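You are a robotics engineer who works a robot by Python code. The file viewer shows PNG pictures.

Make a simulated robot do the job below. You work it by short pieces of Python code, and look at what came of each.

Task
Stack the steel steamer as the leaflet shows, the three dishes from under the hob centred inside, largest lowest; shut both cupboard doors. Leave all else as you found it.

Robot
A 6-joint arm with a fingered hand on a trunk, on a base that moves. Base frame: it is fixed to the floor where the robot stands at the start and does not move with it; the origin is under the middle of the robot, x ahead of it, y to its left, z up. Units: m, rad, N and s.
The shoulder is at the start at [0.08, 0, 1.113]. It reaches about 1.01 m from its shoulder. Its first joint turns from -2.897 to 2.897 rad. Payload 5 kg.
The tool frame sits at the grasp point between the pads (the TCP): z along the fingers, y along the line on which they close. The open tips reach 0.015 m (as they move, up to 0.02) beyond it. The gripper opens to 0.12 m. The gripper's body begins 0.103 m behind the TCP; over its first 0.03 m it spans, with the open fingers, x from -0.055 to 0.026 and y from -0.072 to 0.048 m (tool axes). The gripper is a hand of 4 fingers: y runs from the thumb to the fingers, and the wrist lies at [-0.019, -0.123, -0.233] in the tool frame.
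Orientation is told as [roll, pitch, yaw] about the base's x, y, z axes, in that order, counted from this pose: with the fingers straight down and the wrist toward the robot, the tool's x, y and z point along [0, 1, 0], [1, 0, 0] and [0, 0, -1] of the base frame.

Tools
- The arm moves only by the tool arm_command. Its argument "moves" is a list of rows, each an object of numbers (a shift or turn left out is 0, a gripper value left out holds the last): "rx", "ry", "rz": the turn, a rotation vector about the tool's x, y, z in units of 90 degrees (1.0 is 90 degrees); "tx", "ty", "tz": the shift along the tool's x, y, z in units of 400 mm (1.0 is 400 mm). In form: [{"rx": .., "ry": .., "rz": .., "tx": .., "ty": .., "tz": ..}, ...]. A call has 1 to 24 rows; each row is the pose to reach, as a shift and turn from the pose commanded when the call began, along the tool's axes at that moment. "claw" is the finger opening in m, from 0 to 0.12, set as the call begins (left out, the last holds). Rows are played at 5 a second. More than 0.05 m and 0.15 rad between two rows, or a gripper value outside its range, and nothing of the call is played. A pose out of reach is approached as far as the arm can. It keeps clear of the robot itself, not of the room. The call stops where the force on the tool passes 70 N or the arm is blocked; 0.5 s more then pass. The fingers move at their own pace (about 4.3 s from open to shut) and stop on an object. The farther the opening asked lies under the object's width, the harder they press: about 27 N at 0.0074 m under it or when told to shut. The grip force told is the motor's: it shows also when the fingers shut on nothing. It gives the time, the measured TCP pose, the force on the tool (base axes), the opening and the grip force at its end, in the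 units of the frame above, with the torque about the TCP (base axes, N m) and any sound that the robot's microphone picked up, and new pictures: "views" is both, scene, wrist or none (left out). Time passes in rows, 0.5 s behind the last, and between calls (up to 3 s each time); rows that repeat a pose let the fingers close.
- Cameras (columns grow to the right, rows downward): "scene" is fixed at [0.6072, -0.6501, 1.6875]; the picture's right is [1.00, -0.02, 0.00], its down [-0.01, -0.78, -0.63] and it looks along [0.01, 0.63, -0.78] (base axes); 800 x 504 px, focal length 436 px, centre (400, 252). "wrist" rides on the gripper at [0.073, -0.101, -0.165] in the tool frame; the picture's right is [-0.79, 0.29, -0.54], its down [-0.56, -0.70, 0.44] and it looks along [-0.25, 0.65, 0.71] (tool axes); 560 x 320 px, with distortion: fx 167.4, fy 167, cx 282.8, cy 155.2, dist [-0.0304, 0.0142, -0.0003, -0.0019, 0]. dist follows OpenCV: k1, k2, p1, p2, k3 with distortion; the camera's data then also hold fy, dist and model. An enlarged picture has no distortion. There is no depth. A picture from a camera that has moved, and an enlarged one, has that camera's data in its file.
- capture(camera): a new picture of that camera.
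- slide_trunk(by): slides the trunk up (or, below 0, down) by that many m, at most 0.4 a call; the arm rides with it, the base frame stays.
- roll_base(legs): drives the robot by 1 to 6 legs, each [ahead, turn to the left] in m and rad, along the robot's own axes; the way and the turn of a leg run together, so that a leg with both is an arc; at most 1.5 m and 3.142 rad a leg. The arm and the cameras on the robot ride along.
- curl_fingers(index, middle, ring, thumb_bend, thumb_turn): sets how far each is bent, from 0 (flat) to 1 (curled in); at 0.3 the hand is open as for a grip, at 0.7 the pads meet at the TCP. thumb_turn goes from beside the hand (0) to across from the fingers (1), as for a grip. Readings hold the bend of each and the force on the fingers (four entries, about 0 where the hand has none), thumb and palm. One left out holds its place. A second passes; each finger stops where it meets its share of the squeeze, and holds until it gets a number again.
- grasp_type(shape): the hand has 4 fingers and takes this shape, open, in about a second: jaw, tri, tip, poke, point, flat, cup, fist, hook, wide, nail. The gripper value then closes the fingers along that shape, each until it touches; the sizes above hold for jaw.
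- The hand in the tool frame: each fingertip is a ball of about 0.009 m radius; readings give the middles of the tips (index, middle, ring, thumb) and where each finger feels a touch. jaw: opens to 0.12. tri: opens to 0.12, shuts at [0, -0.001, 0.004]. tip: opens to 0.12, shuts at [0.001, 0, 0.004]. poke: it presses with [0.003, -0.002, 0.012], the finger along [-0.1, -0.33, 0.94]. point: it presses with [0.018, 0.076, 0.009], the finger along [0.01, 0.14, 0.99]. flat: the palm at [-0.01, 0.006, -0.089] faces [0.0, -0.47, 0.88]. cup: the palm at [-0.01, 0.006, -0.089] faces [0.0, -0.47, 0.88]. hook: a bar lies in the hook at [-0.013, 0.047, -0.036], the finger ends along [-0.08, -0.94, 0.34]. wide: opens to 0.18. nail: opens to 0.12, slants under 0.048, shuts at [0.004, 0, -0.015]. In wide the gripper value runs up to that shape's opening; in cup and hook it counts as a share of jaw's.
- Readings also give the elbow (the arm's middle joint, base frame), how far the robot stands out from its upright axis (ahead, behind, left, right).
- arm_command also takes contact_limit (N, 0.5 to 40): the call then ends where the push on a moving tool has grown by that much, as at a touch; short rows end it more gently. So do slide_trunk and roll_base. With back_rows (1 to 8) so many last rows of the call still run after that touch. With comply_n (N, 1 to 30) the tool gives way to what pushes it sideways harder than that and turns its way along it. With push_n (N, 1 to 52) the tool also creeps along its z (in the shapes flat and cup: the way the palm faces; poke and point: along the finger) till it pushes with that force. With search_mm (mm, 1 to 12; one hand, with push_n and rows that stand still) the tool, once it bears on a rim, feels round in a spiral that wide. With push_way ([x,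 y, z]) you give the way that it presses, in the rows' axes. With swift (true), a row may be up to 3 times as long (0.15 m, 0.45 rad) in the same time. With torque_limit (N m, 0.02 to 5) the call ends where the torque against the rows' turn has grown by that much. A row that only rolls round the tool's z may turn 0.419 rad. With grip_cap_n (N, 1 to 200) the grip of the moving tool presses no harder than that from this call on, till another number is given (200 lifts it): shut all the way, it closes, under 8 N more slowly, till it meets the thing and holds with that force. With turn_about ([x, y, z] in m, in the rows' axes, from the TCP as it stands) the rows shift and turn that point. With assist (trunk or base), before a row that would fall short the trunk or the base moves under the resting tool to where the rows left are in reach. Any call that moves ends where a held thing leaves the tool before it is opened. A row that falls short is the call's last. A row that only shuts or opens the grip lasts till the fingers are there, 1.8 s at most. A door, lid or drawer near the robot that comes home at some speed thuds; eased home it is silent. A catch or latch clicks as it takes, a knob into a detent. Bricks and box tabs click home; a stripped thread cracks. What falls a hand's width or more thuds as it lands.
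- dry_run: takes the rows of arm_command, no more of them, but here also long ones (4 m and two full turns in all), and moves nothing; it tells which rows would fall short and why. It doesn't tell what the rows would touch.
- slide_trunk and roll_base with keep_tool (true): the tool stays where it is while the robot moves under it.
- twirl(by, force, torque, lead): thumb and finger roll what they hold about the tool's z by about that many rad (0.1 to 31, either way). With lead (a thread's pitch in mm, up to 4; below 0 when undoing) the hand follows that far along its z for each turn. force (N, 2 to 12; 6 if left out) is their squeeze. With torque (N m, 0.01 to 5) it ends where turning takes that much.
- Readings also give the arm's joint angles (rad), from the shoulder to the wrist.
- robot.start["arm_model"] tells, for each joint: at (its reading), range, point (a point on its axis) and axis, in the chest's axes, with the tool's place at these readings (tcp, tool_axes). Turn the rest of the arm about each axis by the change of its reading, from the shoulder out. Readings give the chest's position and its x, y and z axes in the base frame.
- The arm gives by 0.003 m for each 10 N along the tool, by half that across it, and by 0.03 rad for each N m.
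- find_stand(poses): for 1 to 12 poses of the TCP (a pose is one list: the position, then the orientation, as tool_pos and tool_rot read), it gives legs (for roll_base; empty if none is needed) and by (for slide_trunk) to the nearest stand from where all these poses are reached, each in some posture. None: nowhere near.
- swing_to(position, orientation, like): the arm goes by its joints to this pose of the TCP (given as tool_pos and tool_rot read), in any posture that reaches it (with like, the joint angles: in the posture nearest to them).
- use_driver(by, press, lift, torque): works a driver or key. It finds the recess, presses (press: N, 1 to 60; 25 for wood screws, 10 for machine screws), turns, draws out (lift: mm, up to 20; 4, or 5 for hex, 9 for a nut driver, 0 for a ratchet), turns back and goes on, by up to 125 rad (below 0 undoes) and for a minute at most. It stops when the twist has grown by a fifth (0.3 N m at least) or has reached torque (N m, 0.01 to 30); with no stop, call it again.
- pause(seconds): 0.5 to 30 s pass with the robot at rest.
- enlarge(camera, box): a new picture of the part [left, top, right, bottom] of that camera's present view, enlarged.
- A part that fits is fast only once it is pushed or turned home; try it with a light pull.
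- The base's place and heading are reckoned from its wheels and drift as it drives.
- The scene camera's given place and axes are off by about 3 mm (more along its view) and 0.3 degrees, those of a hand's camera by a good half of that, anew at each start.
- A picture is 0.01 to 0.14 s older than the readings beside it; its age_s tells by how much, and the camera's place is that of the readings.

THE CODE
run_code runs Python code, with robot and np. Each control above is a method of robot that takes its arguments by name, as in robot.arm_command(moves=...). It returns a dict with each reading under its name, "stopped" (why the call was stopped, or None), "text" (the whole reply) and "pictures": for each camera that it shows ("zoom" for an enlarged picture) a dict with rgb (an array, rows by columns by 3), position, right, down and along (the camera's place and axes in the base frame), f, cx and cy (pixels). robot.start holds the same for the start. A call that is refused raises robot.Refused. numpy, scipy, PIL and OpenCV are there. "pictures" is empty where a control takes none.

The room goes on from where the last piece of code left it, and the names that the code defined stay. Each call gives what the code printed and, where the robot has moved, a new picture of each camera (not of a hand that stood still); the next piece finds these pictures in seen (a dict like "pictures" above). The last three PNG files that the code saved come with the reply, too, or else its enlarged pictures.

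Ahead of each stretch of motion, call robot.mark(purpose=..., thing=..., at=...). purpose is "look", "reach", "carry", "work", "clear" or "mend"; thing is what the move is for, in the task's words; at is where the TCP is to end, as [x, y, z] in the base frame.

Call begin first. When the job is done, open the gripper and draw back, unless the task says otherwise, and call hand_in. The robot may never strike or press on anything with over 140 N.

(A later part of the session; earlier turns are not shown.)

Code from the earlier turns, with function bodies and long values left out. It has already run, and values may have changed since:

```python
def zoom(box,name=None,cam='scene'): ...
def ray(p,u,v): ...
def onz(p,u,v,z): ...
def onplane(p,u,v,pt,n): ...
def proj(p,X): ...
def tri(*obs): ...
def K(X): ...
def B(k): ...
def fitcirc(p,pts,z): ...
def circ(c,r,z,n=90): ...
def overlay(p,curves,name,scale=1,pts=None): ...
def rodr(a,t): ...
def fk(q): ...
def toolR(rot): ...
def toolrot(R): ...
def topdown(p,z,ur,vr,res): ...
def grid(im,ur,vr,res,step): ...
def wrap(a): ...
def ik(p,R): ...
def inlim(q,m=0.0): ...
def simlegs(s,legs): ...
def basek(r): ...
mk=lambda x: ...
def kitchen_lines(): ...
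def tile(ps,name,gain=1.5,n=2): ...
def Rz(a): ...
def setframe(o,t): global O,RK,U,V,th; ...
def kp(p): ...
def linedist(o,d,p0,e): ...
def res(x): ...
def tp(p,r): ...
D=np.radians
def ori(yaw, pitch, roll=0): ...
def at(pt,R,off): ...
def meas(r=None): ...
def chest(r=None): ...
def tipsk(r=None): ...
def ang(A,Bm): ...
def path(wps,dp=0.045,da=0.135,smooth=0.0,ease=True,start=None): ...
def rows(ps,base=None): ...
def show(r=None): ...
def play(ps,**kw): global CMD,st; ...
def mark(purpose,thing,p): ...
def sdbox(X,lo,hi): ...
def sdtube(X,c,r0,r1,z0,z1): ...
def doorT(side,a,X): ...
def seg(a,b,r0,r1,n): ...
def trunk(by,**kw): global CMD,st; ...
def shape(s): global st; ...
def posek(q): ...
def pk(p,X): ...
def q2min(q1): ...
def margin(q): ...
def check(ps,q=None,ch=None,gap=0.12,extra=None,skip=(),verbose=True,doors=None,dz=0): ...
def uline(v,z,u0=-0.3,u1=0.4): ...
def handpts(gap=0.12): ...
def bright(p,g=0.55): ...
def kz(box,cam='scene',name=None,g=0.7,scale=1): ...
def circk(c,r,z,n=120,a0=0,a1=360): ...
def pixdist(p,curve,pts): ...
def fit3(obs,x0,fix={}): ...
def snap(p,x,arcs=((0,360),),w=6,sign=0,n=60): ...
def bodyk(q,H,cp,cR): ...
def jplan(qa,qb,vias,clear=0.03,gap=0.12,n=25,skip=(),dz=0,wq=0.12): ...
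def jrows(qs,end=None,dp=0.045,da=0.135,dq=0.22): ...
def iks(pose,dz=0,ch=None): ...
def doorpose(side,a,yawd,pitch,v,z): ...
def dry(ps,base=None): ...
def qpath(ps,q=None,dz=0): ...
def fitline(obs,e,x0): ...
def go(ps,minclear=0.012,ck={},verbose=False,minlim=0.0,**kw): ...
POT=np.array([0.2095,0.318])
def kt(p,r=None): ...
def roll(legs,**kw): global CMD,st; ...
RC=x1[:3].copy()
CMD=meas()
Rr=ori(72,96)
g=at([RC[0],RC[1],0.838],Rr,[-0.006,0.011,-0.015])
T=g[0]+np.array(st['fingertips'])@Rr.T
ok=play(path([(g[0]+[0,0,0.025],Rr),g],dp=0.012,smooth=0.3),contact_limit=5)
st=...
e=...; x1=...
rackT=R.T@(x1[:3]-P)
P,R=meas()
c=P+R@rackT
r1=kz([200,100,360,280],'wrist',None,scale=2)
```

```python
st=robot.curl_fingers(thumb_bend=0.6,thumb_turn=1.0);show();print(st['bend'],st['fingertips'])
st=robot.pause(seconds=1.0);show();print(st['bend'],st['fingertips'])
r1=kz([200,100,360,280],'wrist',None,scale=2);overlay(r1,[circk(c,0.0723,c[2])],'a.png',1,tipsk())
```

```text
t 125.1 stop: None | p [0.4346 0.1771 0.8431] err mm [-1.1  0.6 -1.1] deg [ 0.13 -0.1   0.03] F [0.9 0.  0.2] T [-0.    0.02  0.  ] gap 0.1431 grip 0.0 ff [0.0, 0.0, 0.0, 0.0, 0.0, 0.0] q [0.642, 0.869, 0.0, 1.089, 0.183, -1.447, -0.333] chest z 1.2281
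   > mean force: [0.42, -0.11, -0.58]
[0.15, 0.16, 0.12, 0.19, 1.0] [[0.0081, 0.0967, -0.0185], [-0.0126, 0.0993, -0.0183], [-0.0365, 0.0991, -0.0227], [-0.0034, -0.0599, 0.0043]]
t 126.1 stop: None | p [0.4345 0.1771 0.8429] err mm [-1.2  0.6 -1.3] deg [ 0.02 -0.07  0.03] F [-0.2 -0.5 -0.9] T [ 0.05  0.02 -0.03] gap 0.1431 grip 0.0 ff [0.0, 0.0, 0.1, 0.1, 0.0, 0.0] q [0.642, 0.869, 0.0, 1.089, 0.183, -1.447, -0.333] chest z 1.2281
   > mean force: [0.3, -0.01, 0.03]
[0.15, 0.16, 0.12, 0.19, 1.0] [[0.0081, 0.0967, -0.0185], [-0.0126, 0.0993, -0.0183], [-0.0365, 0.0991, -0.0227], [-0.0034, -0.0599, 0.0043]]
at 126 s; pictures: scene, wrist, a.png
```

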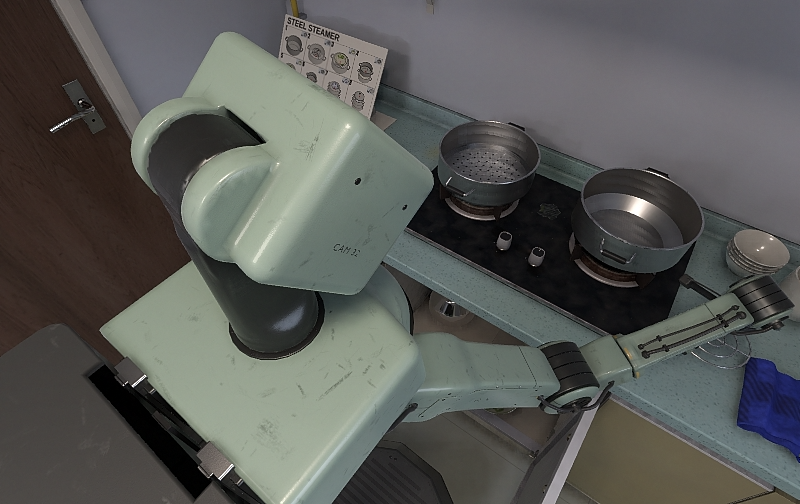

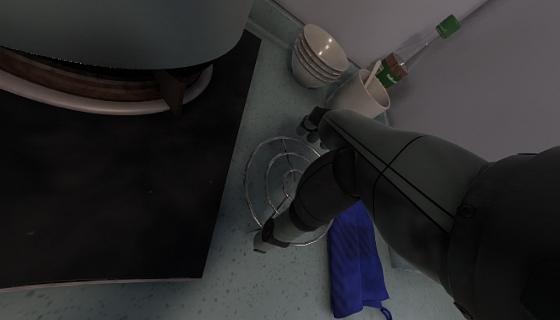

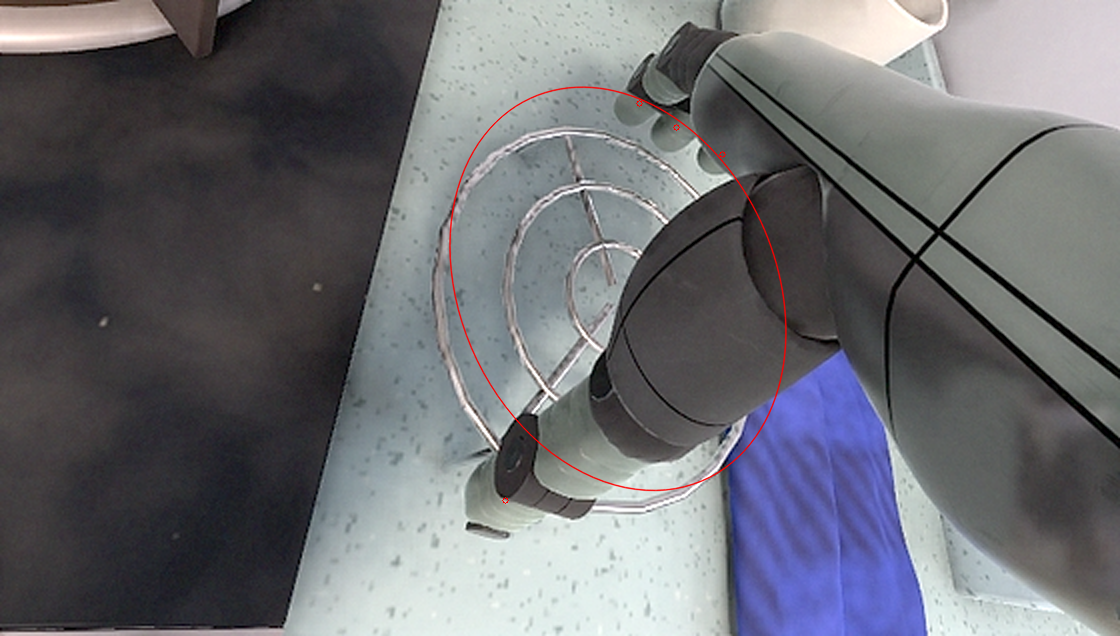

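```python
x1,e=fit3([(r1,[(438,290),(455,205),(505,150),(568,132),(640,148),(695,195),(452,380),(492,445),(630,508),(690,488),(730,445)])],[0.456,0.195,0.838,0.072],{2:0.838});print(x1,e)
RC=x1[:3].copy();print('spokes',[np.degrees(np.arctan2(*(onz(r1,*q,0.838)-RC)[[1,0]])) for q in [(568,133),(530,410)]])
g=at([RC[0],RC[1],0.838],Rr,[-0.012,0.014,-0.017])
mark('mend','steamer rack',g[0])
shape('wide')
ok=play(path([(g[0]+[0,0,0.016],Rr),g],dp=0.01,smooth=0.3),contact_limit=5);print(tipsk())
if ok:
    st=robot.curl_fingers(thumb_bend=0.6,thumb_turn=1.0);show();print(st['bend'],st['fingertips'])
    st=robot.pause(seconds=0.5);show();print(st['bend'],st['fingertips'])
r1=kz([200,100,360,280],'wrist',None,scale=2);overlay(r1,[circk(RC,r,RC[2]) for r in (0.0723,)],'a.png',1,tipsk())
```

```text
[0.4593 0.1897 0.838  0.0707] 0.0004389477361998025
spokes [np.float64(113.60080800139927), np.float64(-125.4487763782039)]
t 127.0 stop: None | p [0.4346 0.177  0.8429] err mm [-1.1  0.5 -1.3] deg [ 0.13 -0.1   0.03] F [ 0.1  0.1 -0.3] T [ 0.03  0.02 -0.01] gap 0.1794 grip 0.1 ff [0.0, 0.0, 0.1, 0.1, 0.1, 0.0] q [0.642, 0.867, 0.0, 1.089, 0.183, -1.447, -0.333] chest z 1.2281
[[0.0082, 0.0974, -0.0196], [-0.0127, 0.1001, -0.0181], [-0.036, 0.0985, -0.0223], [-0.0004, -0.0999, -0.0186]]
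t 127.5 stop: stopped in row 1: the held thing left the tool; the commanded pose is now the measured one | p [0.4373 0.1781 0.8396] err mm [-5.7 -0.4 17. ] deg [ 0.02 -0.07  0.03] F [ 1.3 -0.1  0.2] T [-0.02 -0.03 -0.01] gap 0.1798 grip 0.0 ff [0.0, 0.0, 0.0, 0.0, 0.0, 0.0] q [0.644, 0.873, 0.0, 1.073, 0.185, -1.436, -0.339] chest z 1.2281
   > joints allow a turn about the tool's z of: [1.571, -0.698]
   > stopped in row 1: the held thing left the tool; the commanded pose is now the measured one
[[0.46   0.2747 0.849 ]
 [0.4816 0.2689 0.8469]
 [0.5023 0.2628 0.8516]
 [0.4076 0.0853 0.8685]]
at 127 s; pictures: scene, wrist, a.png
```

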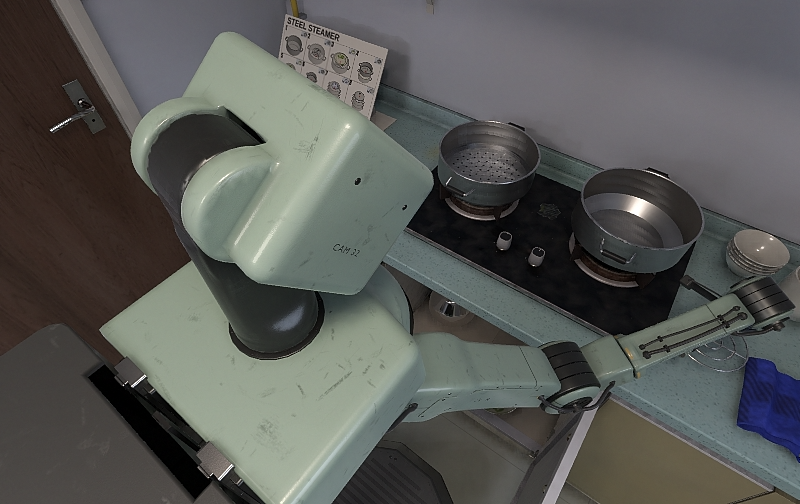

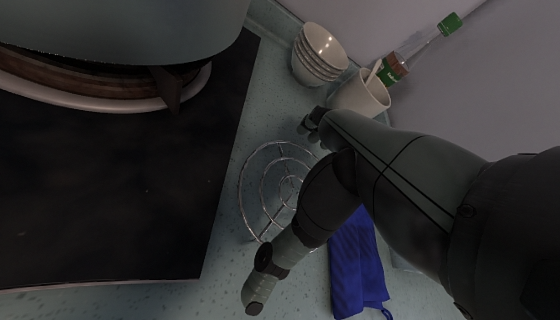

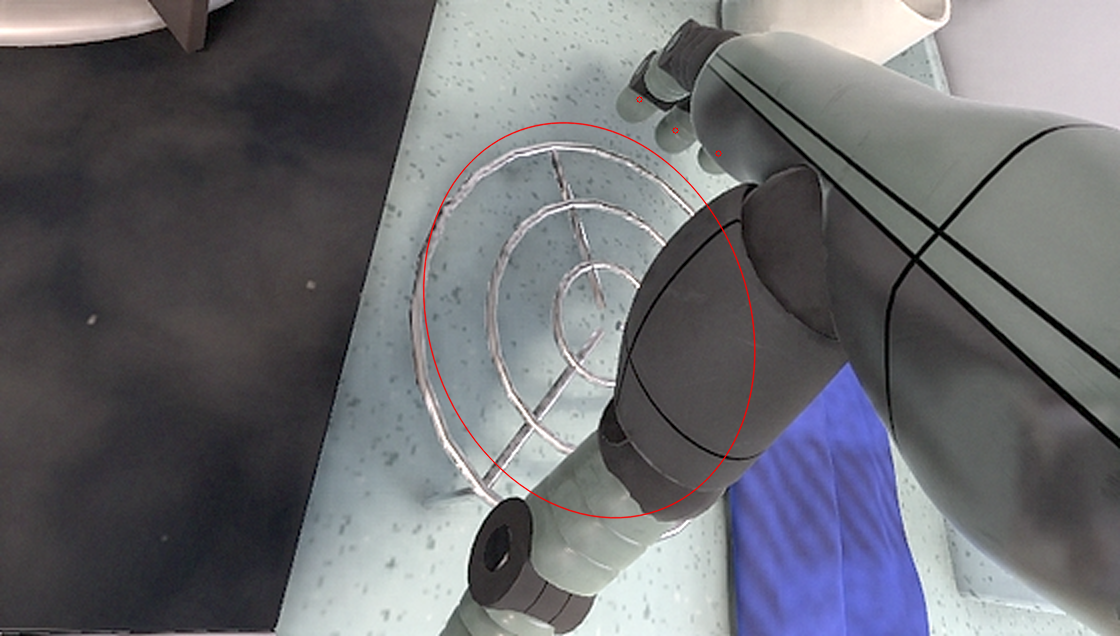

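```python
x1,e=fit3([(r1,[(415,320),(432,230),(485,167),(555,147),(625,163),(688,210),(428,405),(485,490),(675,532)])],[0.456,0.185,0.838,0.072],{2:0.838});print(x1,e)
RC=x1[:3].copy();sp=[np.degrees(np.arctan2(*(onz(r1,*q,0.838)-RC)[[1,0]])) for q in [(554,148),(483,489)]];print('spokes',sp)
Rr=ori(79,96);g=at([RC[0],RC[1],0.838],Rr,[-0.012,0.014,-0.017])
ok=play(path([(g[0]+[0,0,0.016],Rr),g],dp=0.01,da=0.06,smooth=0.3),contact_limit=5);print(tipsk())
if ok:
    st=robot.curl_fingers(thumb_bend=0.6,thumb_turn=1.0);show();print(st['bend'],st['fingertips'])
    st=robot.pause(seconds=0.5);show();print(st['bend'],st['fingertips'])
r1=kz([200,100,360,280],'wrist',None,scale=2);overlay(r1,[circk(RC,r,RC[2]) for r in (0.0723,)],'a.png',1,tipsk())
```

```text
[0.457  0.1789 0.838  0.0707] 0.0007357740961680819
spokes [np.float64(114.4970615302797), np.float64(-124.71741294070051)]
t 129.1 stop: None | p [0.4418 0.1638 0.8223] err mm [-0.5 -2.  -0.3] deg [-0.04 -0.11 -0.26] F [ 0.5  0.4 -0.7] T [-0.   -0.03 -0.02] gap 0.1798 grip 0.0 ff [0.0, 0.0, 0.1, 0.0, 0.0, 0.1] q [0.675, 0.86, 0.0, 1.045, 0.257, -1.428, -0.485] chest z 1.2281
   > joints allow a turn about the tool's z of: [1.745, -0.524]
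[[0.453  0.2624 0.8316]
 [0.4751 0.2591 0.8295]
 [0.4964 0.2555 0.8342]
 [0.4231 0.0682 0.8513]]
t 130.4 stop: None | p [0.4418 0.1644 0.8256] err mm [-0.4 -1.5  3. ] deg [ 0.06 -0.19 -0.43] F [-1.1  0.3  1.6] T [-0.05  0.01 -0.02] gap 0.1491 grip 13.1 ff [3.1, 5.7, 4.4, 0.0, 13.5, 0.1] q [0.674, 0.862, 0.0, 1.047, 0.253, -1.429, -0.483] chest z 1.2282
   > mean force: [-0.32, 0.11, 0.74]
   > touch: [[0.0056, 0.092, -0.0285], [-0.0157, 0.0975, -0.025], [-0.0346, 0.0957, -0.0269], [-0.0109, -0.0469, -0.0106]]
[0.12, 0.13, 0.1, 0.16, 1.0] [[0.0086, 0.1014, -0.0214], [-0.0148, 0.1038, -0.0209], [-0.0375, 0.1031, -0.0249], [-0.0119, -0.06, 0.0023]]
t 131.0 stop: None | p [0.4428 0.1653 0.824 ] err mm [ 0.6 -0.6  1.4] deg [-0.06 -0.22 -0.3 ] F [ 1.8 -0.1  3.2] T [-0.18  0.04  0.06] gap 0.1476 grip 12.4 ff [2.9, 5.4, 4.2, 0.1, 12.2, 0.0] q [0.674, 0.866, 0.0, 1.042, 0.253, -1.429, -0.485] chest z 1.2282
   > mean force: [0.95, -0.62, 2.84]
   > touch: [[0.0062, 0.0931, -0.0279], [-0.0151, 0.097, -0.0248], [-0.0349, 0.096, -0.0264], [-0.0079, -0.0473, -0.0101]]
[0.12, 0.13, 0.11, 0.2, 1.0] [[0.0086, 0.1014, -0.0214], [-0.0149, 0.1028, -0.0198], [-0.0373, 0.1025, -0.0252], [-0.0081, -0.0584, 0.0042]]
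at 131 s; pictures: scene, wrist, a.png
```

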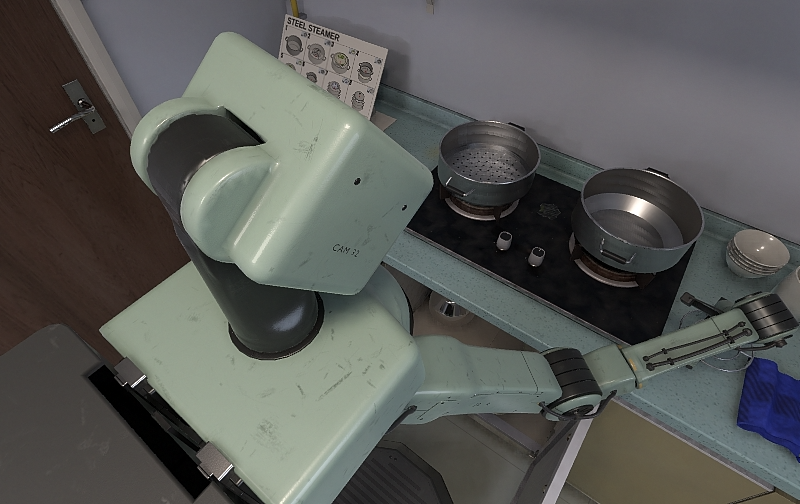

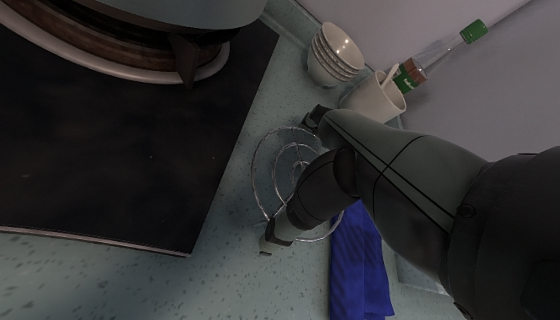

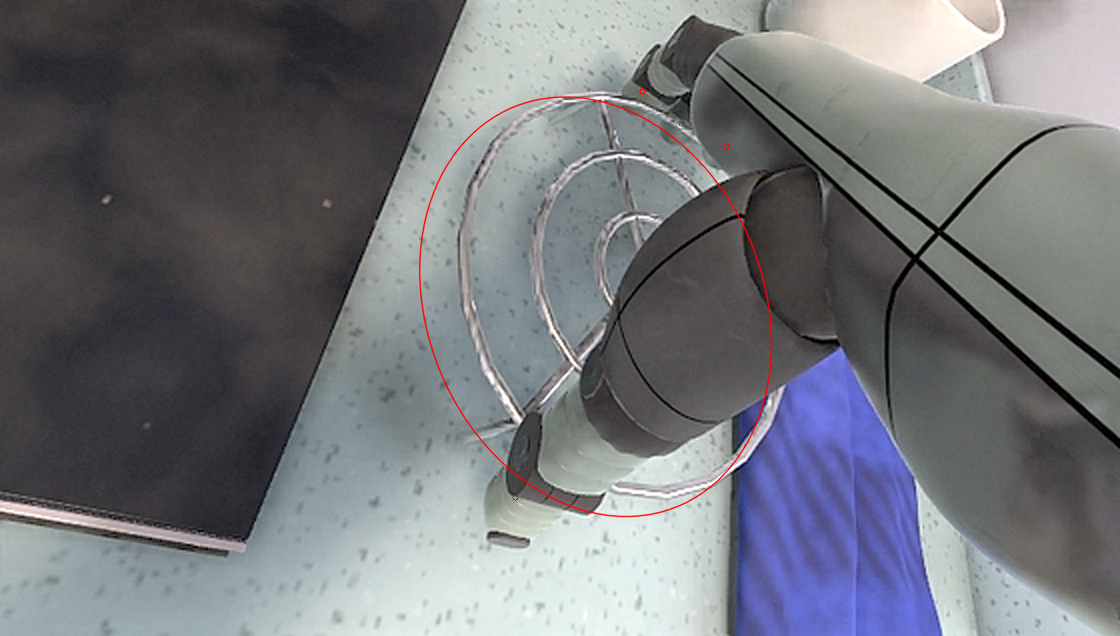

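```python
x1,e=fit3([(r1,[(463,265),(476,178),(525,115),(600,96),(668,115),(474,345),(515,415),(660,493),(730,468),(770,415)])],[*RC,0.072],{2:0.838});print(x1,e)
P,R=meas();rackT=R.T@(x1[:3]-P);print(rackT)
Rp=ori(50,96)
ring=np.c_[(np.vstack([circk((0,0),0.074,0,16),circk((0,0),0.08,-0.036,16)]))@Rr+rackT,np.full(32,0.002)]
mark('carry','steamer rack',at([*POT,0.916],Rp,rackT)[0])
ok=play(path([(CMD[0]+[0,0,0.025],CMD[1])],dp=0.012));print(st['fingertips'])
if ok and st['gripper_force']>6:
    ps=path([at([0.45,0.2,1.03],ori(75,96),rackT),at([0.36,0.25,1.065],ori(62,96),rackT),at([*POT,1.06],Rp,rackT),at([*POT,0.93],Rp,rackT)],dp=0.035,smooth=0.7)
    ok=go(ps,ck=dict(gap=0.16,extra=ring),minclear=0.01);print(st['fingertips'])
    if ok: play(path([at([*POT,0.905],Rp,rackT)],dp=0.004,ease=False),contact_limit=2.5)
P,R=meas();c=P+R@rackT;print(c)
r1=kz([100,20,460,320],'wrist',None,scale=2);overlay(r1,[circk(c,0.0723,c[2]),circk(POT,0.089,0.879)],'a.png',1,tipsk())
```

```text
[0.4669 0.1864 0.838  0.0716] 0.0006218662663633987
[-0.0196  0.0239 -0.0165]
t 132.2 stop: None | p [0.4421 0.1645 0.8489] err mm [-0.1 -1.3  1.3] deg [-0.04 -0.11 -0.32] F [ 0.5  0.4 -0.4] T [-0.03 -0.01  0.04] gap 0.13 grip 0.4 ff [0.0, 0.0, 0.2, 0.0, 0.1, 0.0] q [0.675, 0.881, 0.0, 1.08, 0.253, -1.482, -0.471] chest z 1.2281
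   > joints allow a turn about the tool's z of: [1.745, -0.524]
[[0.0072, 0.0988, -0.0187], [-0.0155, 0.0983, -0.0169], [-0.0334, 0.0993, -0.0224], [-0.0127, -0.043, 0.0048]]
[0.4663 0.1857 0.8629]
at 132 s; pictures: scene, wrist, a.png
```

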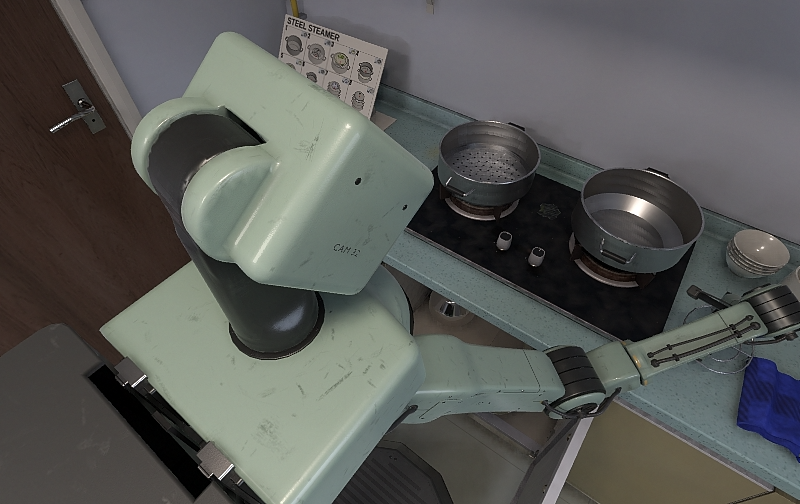

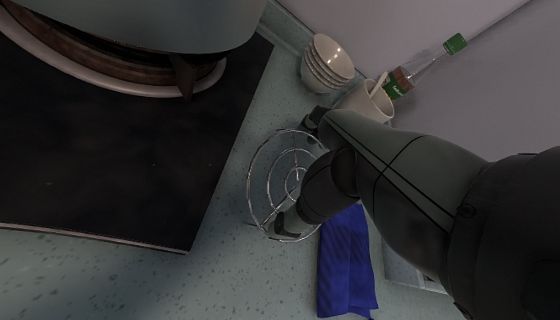

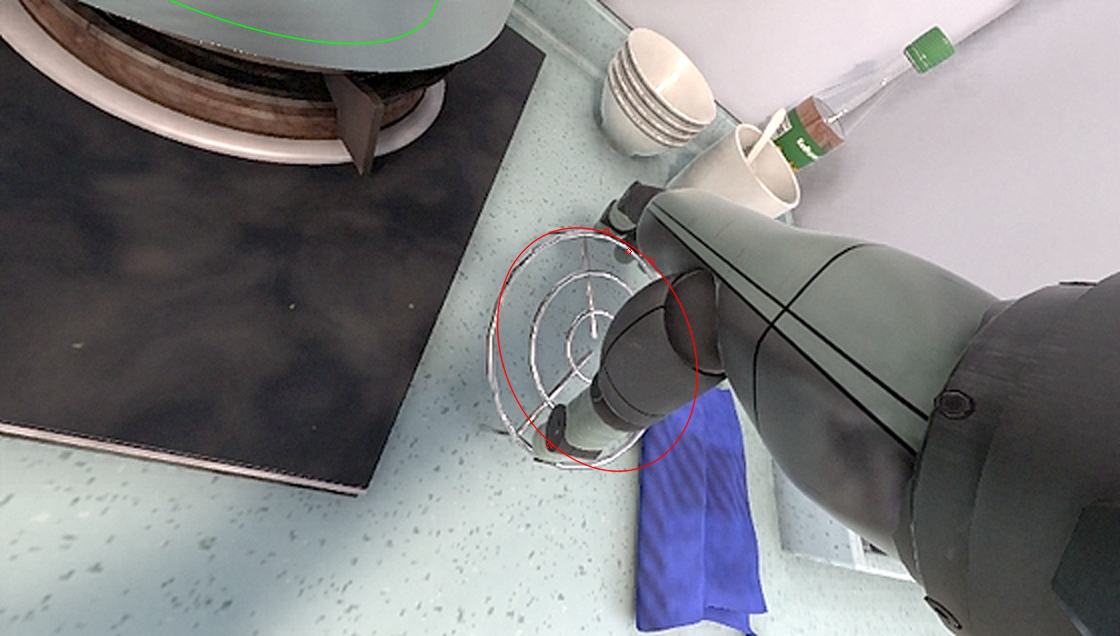

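```python
st=robot.pause(seconds=0.5);show();print(st['bend'],st['fingertips']);print(tipsk())
r1=kz([200,100,360,280],'wrist',None,scale=2);overlay(r1,[circk(x1,0.0716,0.838)],'a.png',1,tipsk())
r2=kz([660,280,800,390],'scene',None);overlay(r2,[circk(x1,0.0716,0.838)],'b.png',1,tipsk())
```

```text
t 132.8 stop: None | p [0.4435 0.1645 0.8505] err mm [ 1.2 -1.3  2.9] deg [-0.04 -0.11 -0.32] F [ 0.9 -0.6  2. ] T [-0.13  0.01  0.06] gap 0.1251 grip 1.8 ff [0.4, 0.8, 0.0, 0.1, 2.8, 0.1] q [0.675, 0.883, 0.0, 1.08, 0.253, -1.484, -0.473] chest z 1.2282
   > mean force: [0.51, -0.26, 1.45]
   > touch: [[0.0051, 0.0887, -0.0273], [-0.0166, 0.09, -0.025], -, [0.0028, -0.0364, 0.0155]]
[0.14, 0.16, 0.13, 0.15, 1.0] [[0.0072, 0.0988, -0.0187], [-0.0155, 0.0983, -0.0169], [-0.0334, 0.0993, -0.0224], [0.0014, -0.0398, 0.0071]]
[[0.4561 0.2642 0.8587]
 [0.4782 0.2591 0.857 ]
 [0.4961 0.2571 0.8624]
 [0.4342 0.1253 0.8476]]
at 133 s; pictures: scene, wrist, a.png, b.png
```

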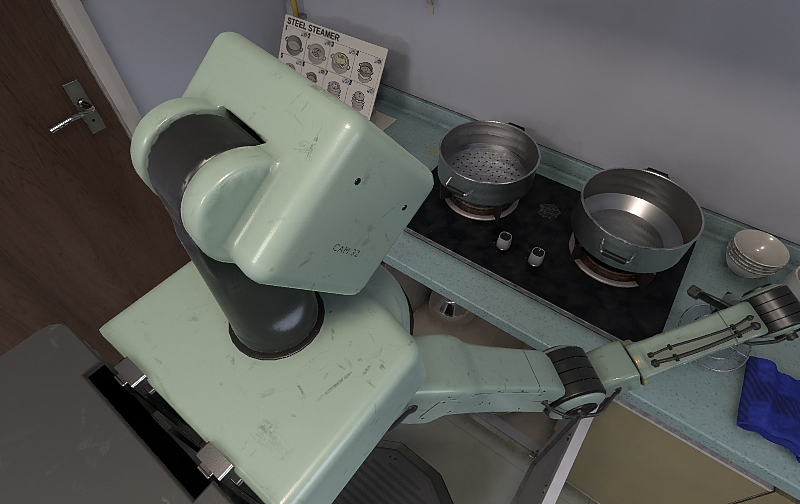

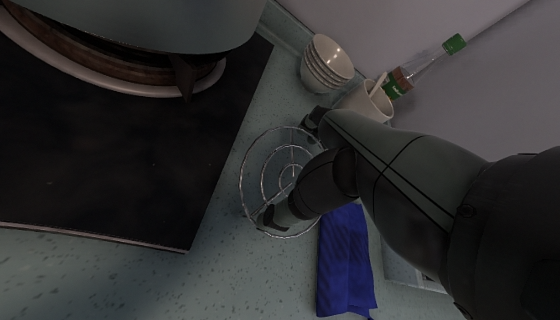

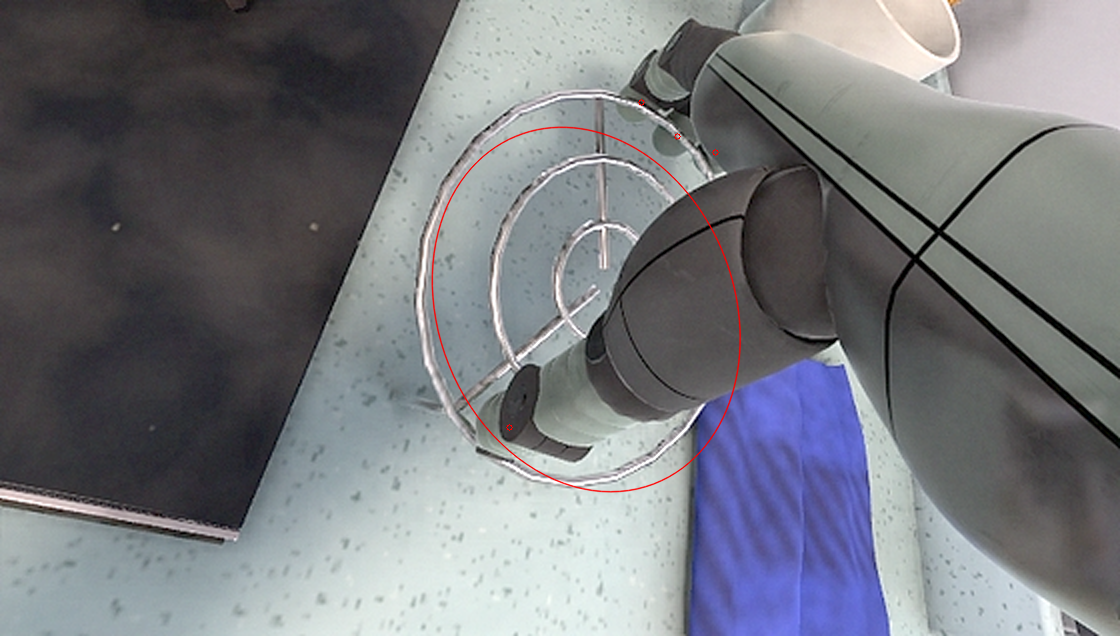

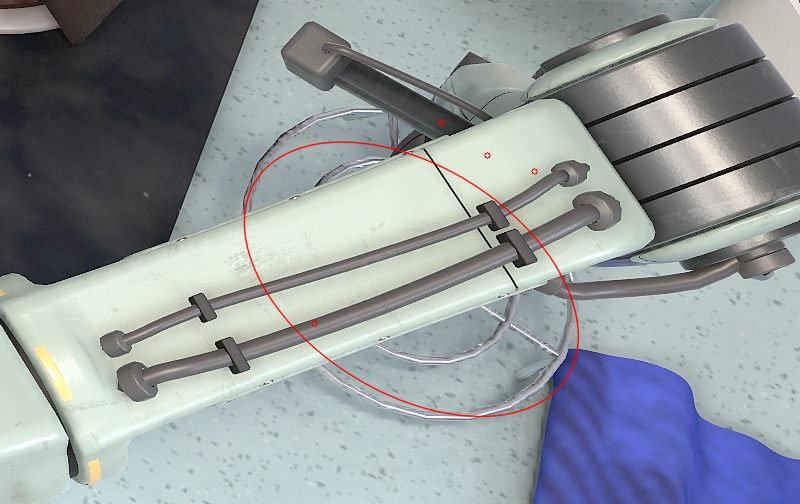

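```python
t1=kt(r1);t2=kt(kz([200,120,360,280],'wrist',None,scale=2));X_=np.array([1.,0,0])
for nm,t,ip,nail,tip in [('grip2',t1,(523,447),(508,540),(-0.0081,-0.0584,0.0042)),('grip1',t1,(505,442),(482,535),(-0.0012,-0.06,0.0044)),('lift1',t1,(487,425),(458,508),(0.0067,-0.057,0.0064)),('now',t1,(520,402),(495,456),(0.0014,-0.0398,0.0071)),('jaw.12',t1,(490,484),(466,571),(0,-0.0696,0.0027)),('jaw.10',t2,(485,462),(462,518),(0,-0.0609,0.0029))]:
    o,d=ray(t,*ip);tip=np.array(tip);s=np.linspace(0.1,0.175,300);Pts=o+s[:,None]*d-[0.011,0,0];i=np.abs(np.linalg.norm(Pts-tip,axis=1)-0.0275).argmin();ipc=Pts[i]
    print(nm,'ip',ipc,'slant',np.degrees(np.arctan2(ipc[1]-tip[1],tip[2]-ipc[2])),'nail',onz(t,*nail,tip[2]+0.004))
```

```text
grip2 ip [-0.0029 -0.0531 -0.0222] slant 11.324216822405697 nail [-0.0109 -0.0673  0.0082]
grip1 ip [ 0.0024 -0.0543 -0.0224] slant 12.098430507601751 nail [-0.0028 -0.0691  0.0084]
lift1 ip [ 0.0079 -0.0522 -0.0206] slant 10.163497997561123 nail [ 0.0061 -0.0654  0.0104]
now ip [ 0.0014 -0.0426 -0.0202] slant -5.745609903401775 nail [ 0.0008 -0.0481  0.0111]
jaw.12 ip [ 0.003  -0.065  -0.0242] slant 9.637745294519235 nail [-0.0012 -0.0786  0.0067]
jaw.10 ip [ 0.0025 -0.0642 -0.0244] slant -6.856057108099627 nail [ 0.0008 -0.0695  0.0069]
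at 133 s; pictures: 236_zoom.png
```

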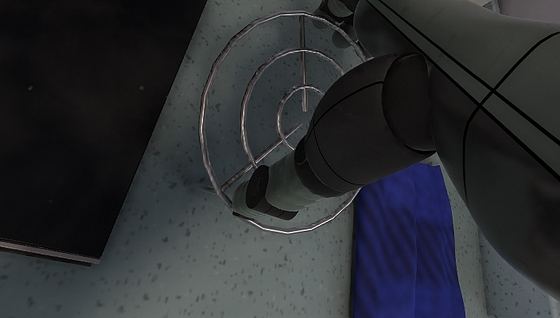

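```python
CMD=meas();P,R=CMD;tc=np.array([0.0,-0.0364,0.0155]);h=np.array([np.cos(D(79)),np.sin(D(79)),0])
g=at(P+R@tc+[0,0,0.003]+h*0.005,ori(79,110),tc)
mark('mend','steamer rack',g[0])
go(path([g],dp=0.008,da=0.045),minclear=-1);print(tipsk())
st=robot.curl_fingers(thumb_bend=0.34,thumb_turn=1.0);show();print(st['bend'],st['fingertips']);print(tipsk())
r1=kz([200,100,360,280],'wrist',None,scale=2);overlay(r1,[circk(x1,0.0716,0.838)],'a.png',1,tipsk())
```

```text
rows 7 clear -0.003 lim 0.51 step 0.10 every row is in reach
t 134.7 stop: None | p [0.4436 0.1702 0.8443] err mm [-1.  -0.9  0.3] deg [-0.33  0.39  0.36] F [0.9 0.7 4.6] T [-0.18  0.01  0.01] gap 0.1158 grip 3.6 ff [2.8, 0.2, 0.1, 0.0, 4.9, 0.1] q [0.63, 1.159, 0.0, 0.541, 0.138, -1.443, -0.475] chest z 1.2282
   > touch: [[0.0072, 0.0893, -0.0364], -, -, [0.0073, -0.0248, 0.0148]]
   > joints allow a turn about the tool's z of: [1.222, 0.0]
[[0.4536 0.2706 0.8284]
 [0.4749 0.262  0.826 ]
 [0.495  0.2632 0.8305]
 [0.4314 0.1431 0.8477]]
t 135.9 stop: None | p [0.4417 0.1713 0.8414] err mm [-2.8  0.2 -2.6] deg [-0.07  0.23  0.34] F [0.4 0.1 1.2] T [-0.02 -0.01 -0.03] gap 0.1531 grip 0.0 ff [0.1, 0.0, 0.0, 0.0, 0.1, 0.0] q [0.63, 1.147, 0.0, 0.557, 0.14, -1.443, -0.475] chest z 1.2281
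   > mean force: [0.2, -0.08, 1.39]
[0.13, 0.17, 0.13, 0.32, 1.0] [[0.0092, 0.1002, -0.0211], [-0.0139, 0.0963, -0.0164], [-0.0334, 0.0993, -0.0224], [0.0008, -0.0667, 0.0036]]
[[0.4514 0.2726 0.8268]
 [0.4731 0.2631 0.8236]
 [0.4932 0.2643 0.8282]
 [0.4292 0.1087 0.861 ]]
at 136 s; pictures: scene, wrist, a.png
```

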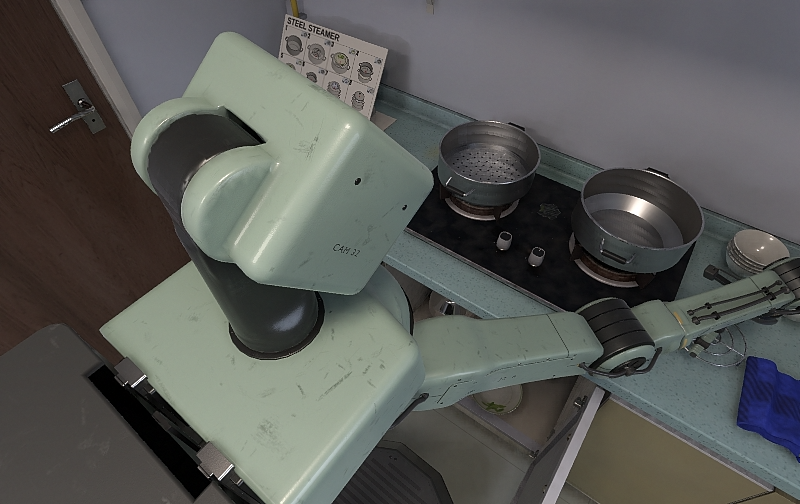

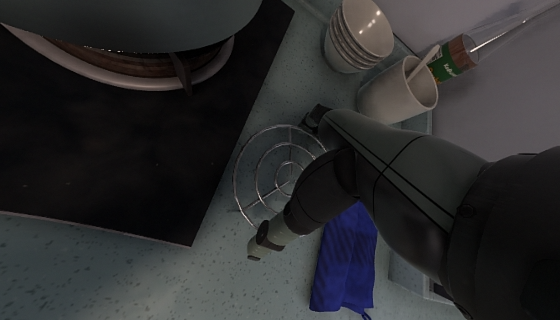

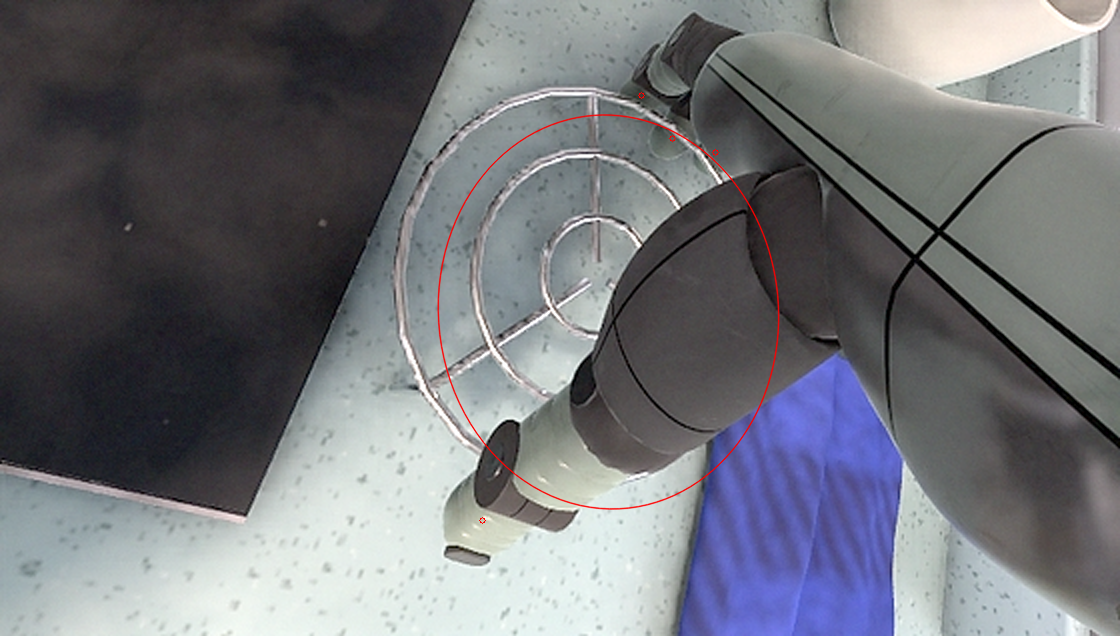

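```python
def slant(t,ip):
    o,d=ray(t,*ip);tip=np.array(st['fingertips'][3]);s=np.linspace(0.1,0.175,300);Pts=o+s[:,None]*d-[0.011,0,0];i=np.abs(np.linalg.norm(Pts-tip,axis=1)-0.0275).argmin();ipc=Pts[i]
    return ipc,np.degrees(np.arctan2(ipc[1]-tip[1],tip[2]-ipc[2]))
print(slant(kt(r1),(496,463)))
x1,e=fit3([(r1,[(400,280),(425,178),(490,115),(590,92),(660,115),(715,168),(408,345),(428,388),(465,440)])],[0.456,0.19,0.838,0.072],{2:0.838});print(x1,e)
RC=x1[:3].copy();sp=[np.degrees(np.arctan2(*(onz(r1,*q,0.838)-RC)[[1,0]])) for q in [(592,93),(428,387)]];print('spokes',sp)
CMD=meas();P,R=CMD;print('centre in tool now',R.T@(RC-P))
Rr=ori(77,91.5);g=at(RC,Rr,[-0.007,0.0165,-0.0235])
ok=play(path([at(RC,ori(78,101),[-0.007,0.0155,-0.014]),g],dp=0.008,da=0.05),contact_limit=9,grip_cap_n=11);print(tipsk())
if ok:
    st=robot.curl_fingers(thumb_bend=1.0);show();print(st['bend'],st['fingertips'])
r1=kz([200,100,360,280],'wrist',None,scale=2);overlay(r1,[circk(RC,r,RC[2]) for r in (0.0723,)],'a.png',1,tipsk())
```

```text
(array([ 0.0029, -0.06  , -0.0231]), np.float64(14.129029741833874))
[0.4528 0.19   0.838  0.0717] 0.00039489255034438637
spokes [np.float64(111.6912478466552), np.float64(-130.3215503776729)]
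centre in tool now [-0.0074  0.0203 -0.0038]
t 138.0 stop: None | p [0.4427 0.1747 0.8176] err mm [ 0.6 -0.1  2.7] deg [ 0.07 -0.25  0.13] F [ 0.3 -1.9  3.1] T [-0.15  0.06 -0.01] gap 0.161 grip 3.5 ff [1.5, 0.8, 0.0, 0.0, 4.8, 0.1] q [0.677, 0.819, 0.0, 1.087, 0.279, -1.351, -0.469] chest z 1.2282
   > touch: [[0.0073, 0.0912, -0.0305], [-0.0133, 0.0918, -0.0252], -, [0.0029, -0.053, -0.0198]]
   > joints allow a turn about the tool's z of: [1.745, -0.524]
[[0.4567 0.2757 0.8362]
 [0.4795 0.2678 0.8327]
 [0.4974 0.2646 0.8377]
 [0.4253 0.1029 0.818 ]]
t 139.3 stop: None | p [0.4443 0.1746 0.8149] err mm [ 2.2 -0.3 -0. ] deg [-0.02 -0.11  0.07] F [-0.3 -0.5  0.5] T [-0.02 -0.    0.02] gap 0.1613 grip 0.7 ff [0.6, 0.2, 0.1, 0.0, 1.0, 0.0] q [0.677, 0.819, 0.0, 1.084, 0.279, -1.346, -0.469] chest z 1.2281
   > mean force: [-0.06, 0.0, 1.25]
   > touch: [[0.0069, 0.0911, -0.0303], [-0.0151, 0.0909, -0.0249], -, [0.0047, -0.054, -0.0228]]
[0.13, 0.16, 0.13, 0.29, 0.95] [[0.0089, 0.1006, -0.0209], [-0.0153, 0.0986, -0.0156], [-0.0334, 0.0993, -0.0224], [0.0016, -0.0744, 0.0017]]
at 139 s; pictures: scene, wrist, a.png
```

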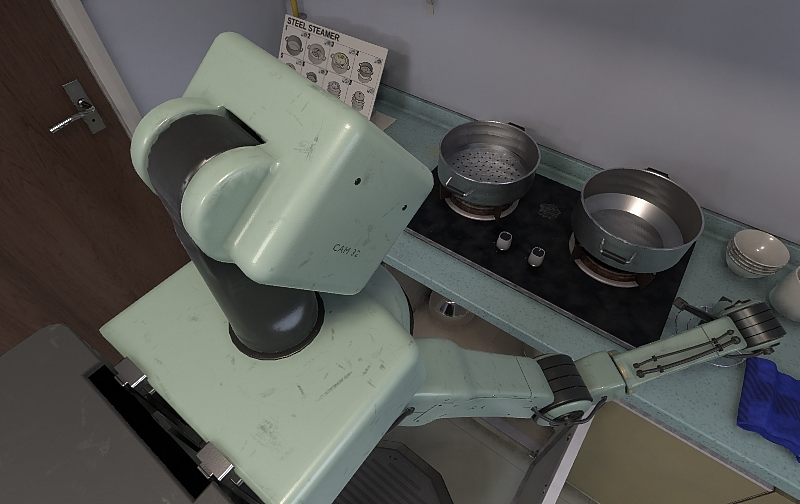

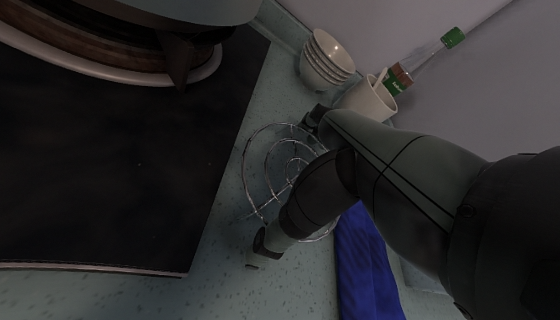

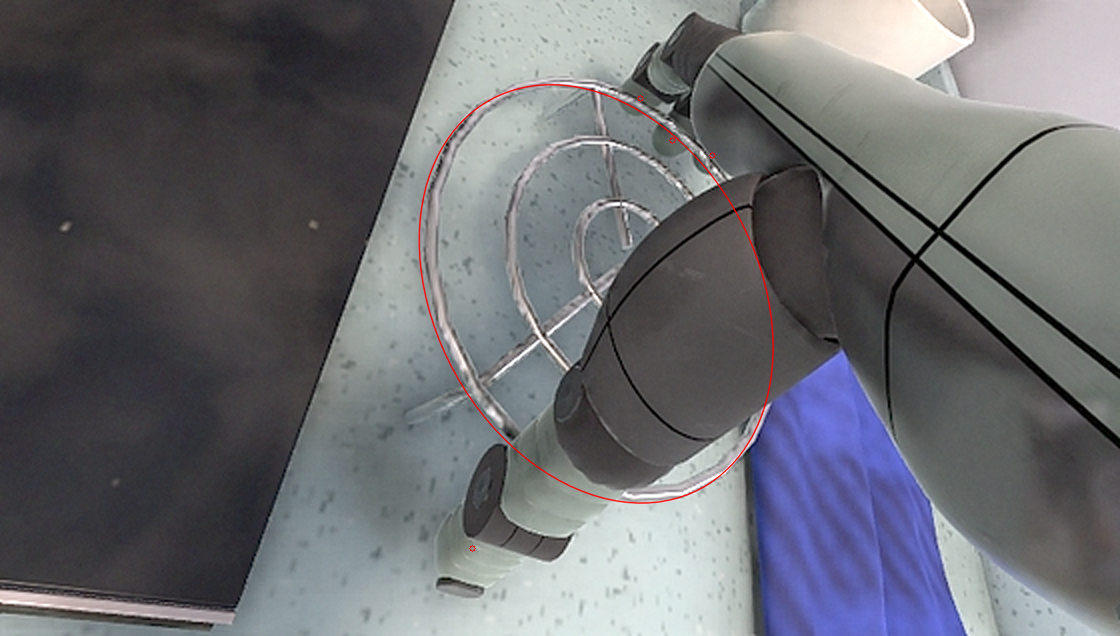

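```python
play([CMD]*3,claw=0.10,grip_cap_n=11);print(st['bend'],st['fingertips'])
r1=kz([200,100,360,280],'wrist',None,scale=2);overlay(r1,[circk(RC,r,RC[2]) for r in (0.0723,)],'a.png',1,tipsk())
```

```text
t 140.2 stop: None | p [0.4439 0.1741 0.8168] err mm [ 1.8 -0.8  1.9] deg [-0.29 -0.05  0.19] F [-0.2 -1.4  4.1] T [-0.13  0.07  0.05] gap 0.1468 grip 11.2 ff [6.8, 5.5, 2.2, 0.1, 15.3, 0.0] q [0.677, 0.82, 0.0, 1.082, 0.279, -1.351, -0.469] chest z 1.2282
   > mean force: [-0.31, -0.79, 1.94]
   > touch: [[0.0079, 0.0912, -0.0292], [-0.0147, 0.0921, -0.0256], [-0.0332, 0.0881, -0.0249], [0.0031, -0.0526, -0.0208]]
   > joints allow a turn about the tool's z of: [1.745, -0.524]
[0.14, 0.17, 0.16, 0.2, 0.98] [[0.008, 0.099, -0.0201], [-0.0153, 0.0971, -0.0155], [-0.0357, 0.0946, -0.0178], [0.0003, -0.0713, 0.0018]]
at 140 s; pictures: scene, wrist, a.png
```

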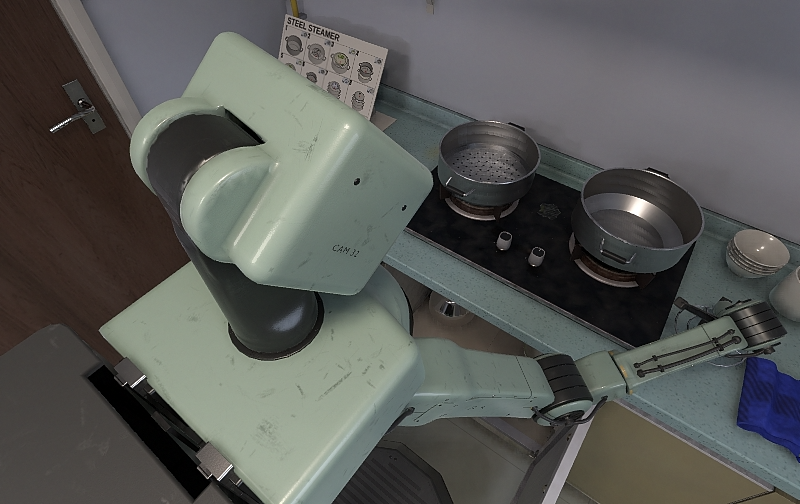

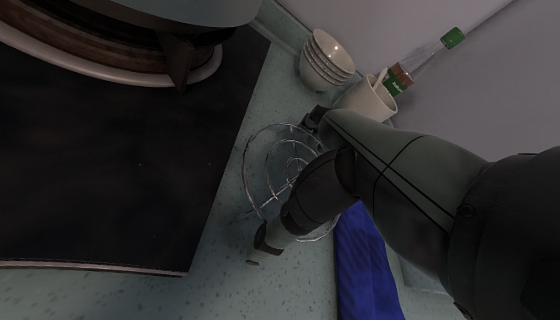

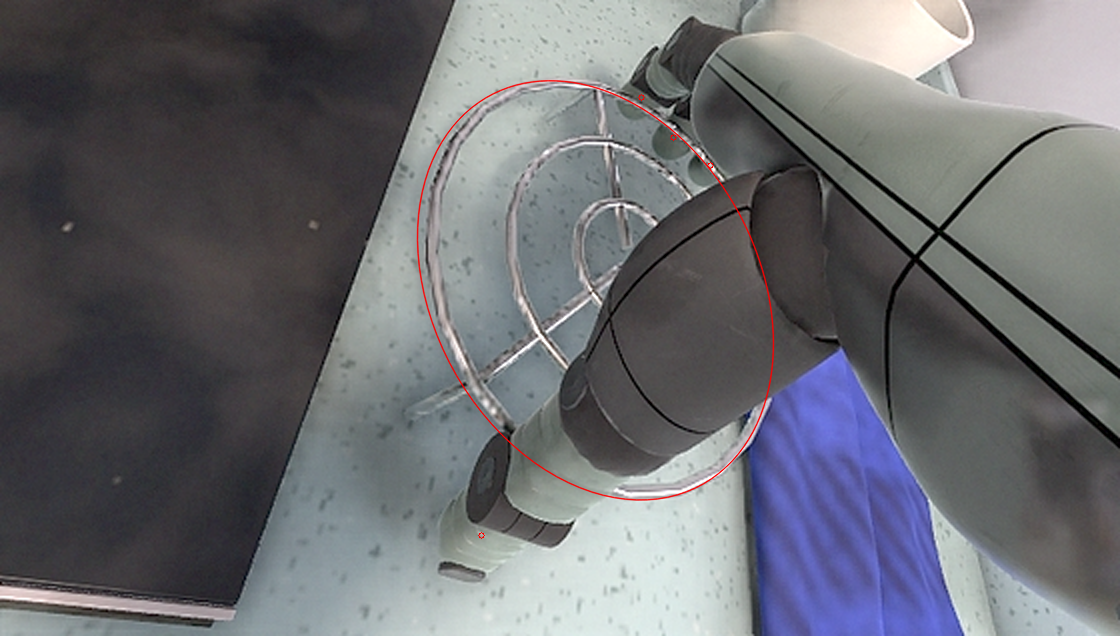

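```python
g1=(CMD[0]+[0,0,0.01],CMD[1])
play(path([g1],dp=0.005,ease=False)+[g1]*3);print(st['bend'],st['fingertips'])
r1=kz([200,100,360,280],'wrist',None,scale=2);overlay(r1,[circk(RC,r,RC[2]+0.008) for r in (0.0723,)],'a.png',1,tipsk())
```

```text
t 141.5 stop: None | p [0.4436 0.1751 0.8255] err mm [1.5 0.2 0.6] deg [-0.06 -0.05  0.24] F [ 0.1 -0.1  1.7] T [-0.05  0.05  0.02] gap 0.1467 grip 10.5 ff [4.6, 4.0, 0.8, 0.0, 8.8, 0.0] q [0.677, 0.826, 0.0, 1.096, 0.279, -1.367, -0.464] chest z 1.2281
   > mean force: [-0.19, 0.04, 0.36]
   > touch: [[0.0067, 0.0904, -0.0269], [-0.0155, 0.0907, -0.0243], [-0.0323, 0.0853, -0.0226], [0.003, -0.0538, -0.0128]]
   > joints allow a turn about the tool's z of: [1.745, -0.698]
[0.15, 0.18, 0.17, 0.13, 1.0] [[0.0089, 0.0985, -0.0196], [-0.0158, 0.0957, -0.0148], [-0.0367, 0.0934, -0.0175], [0.0029, -0.0662, 0.0029]]
at 142 s; pictures: scene, wrist, a.png
```

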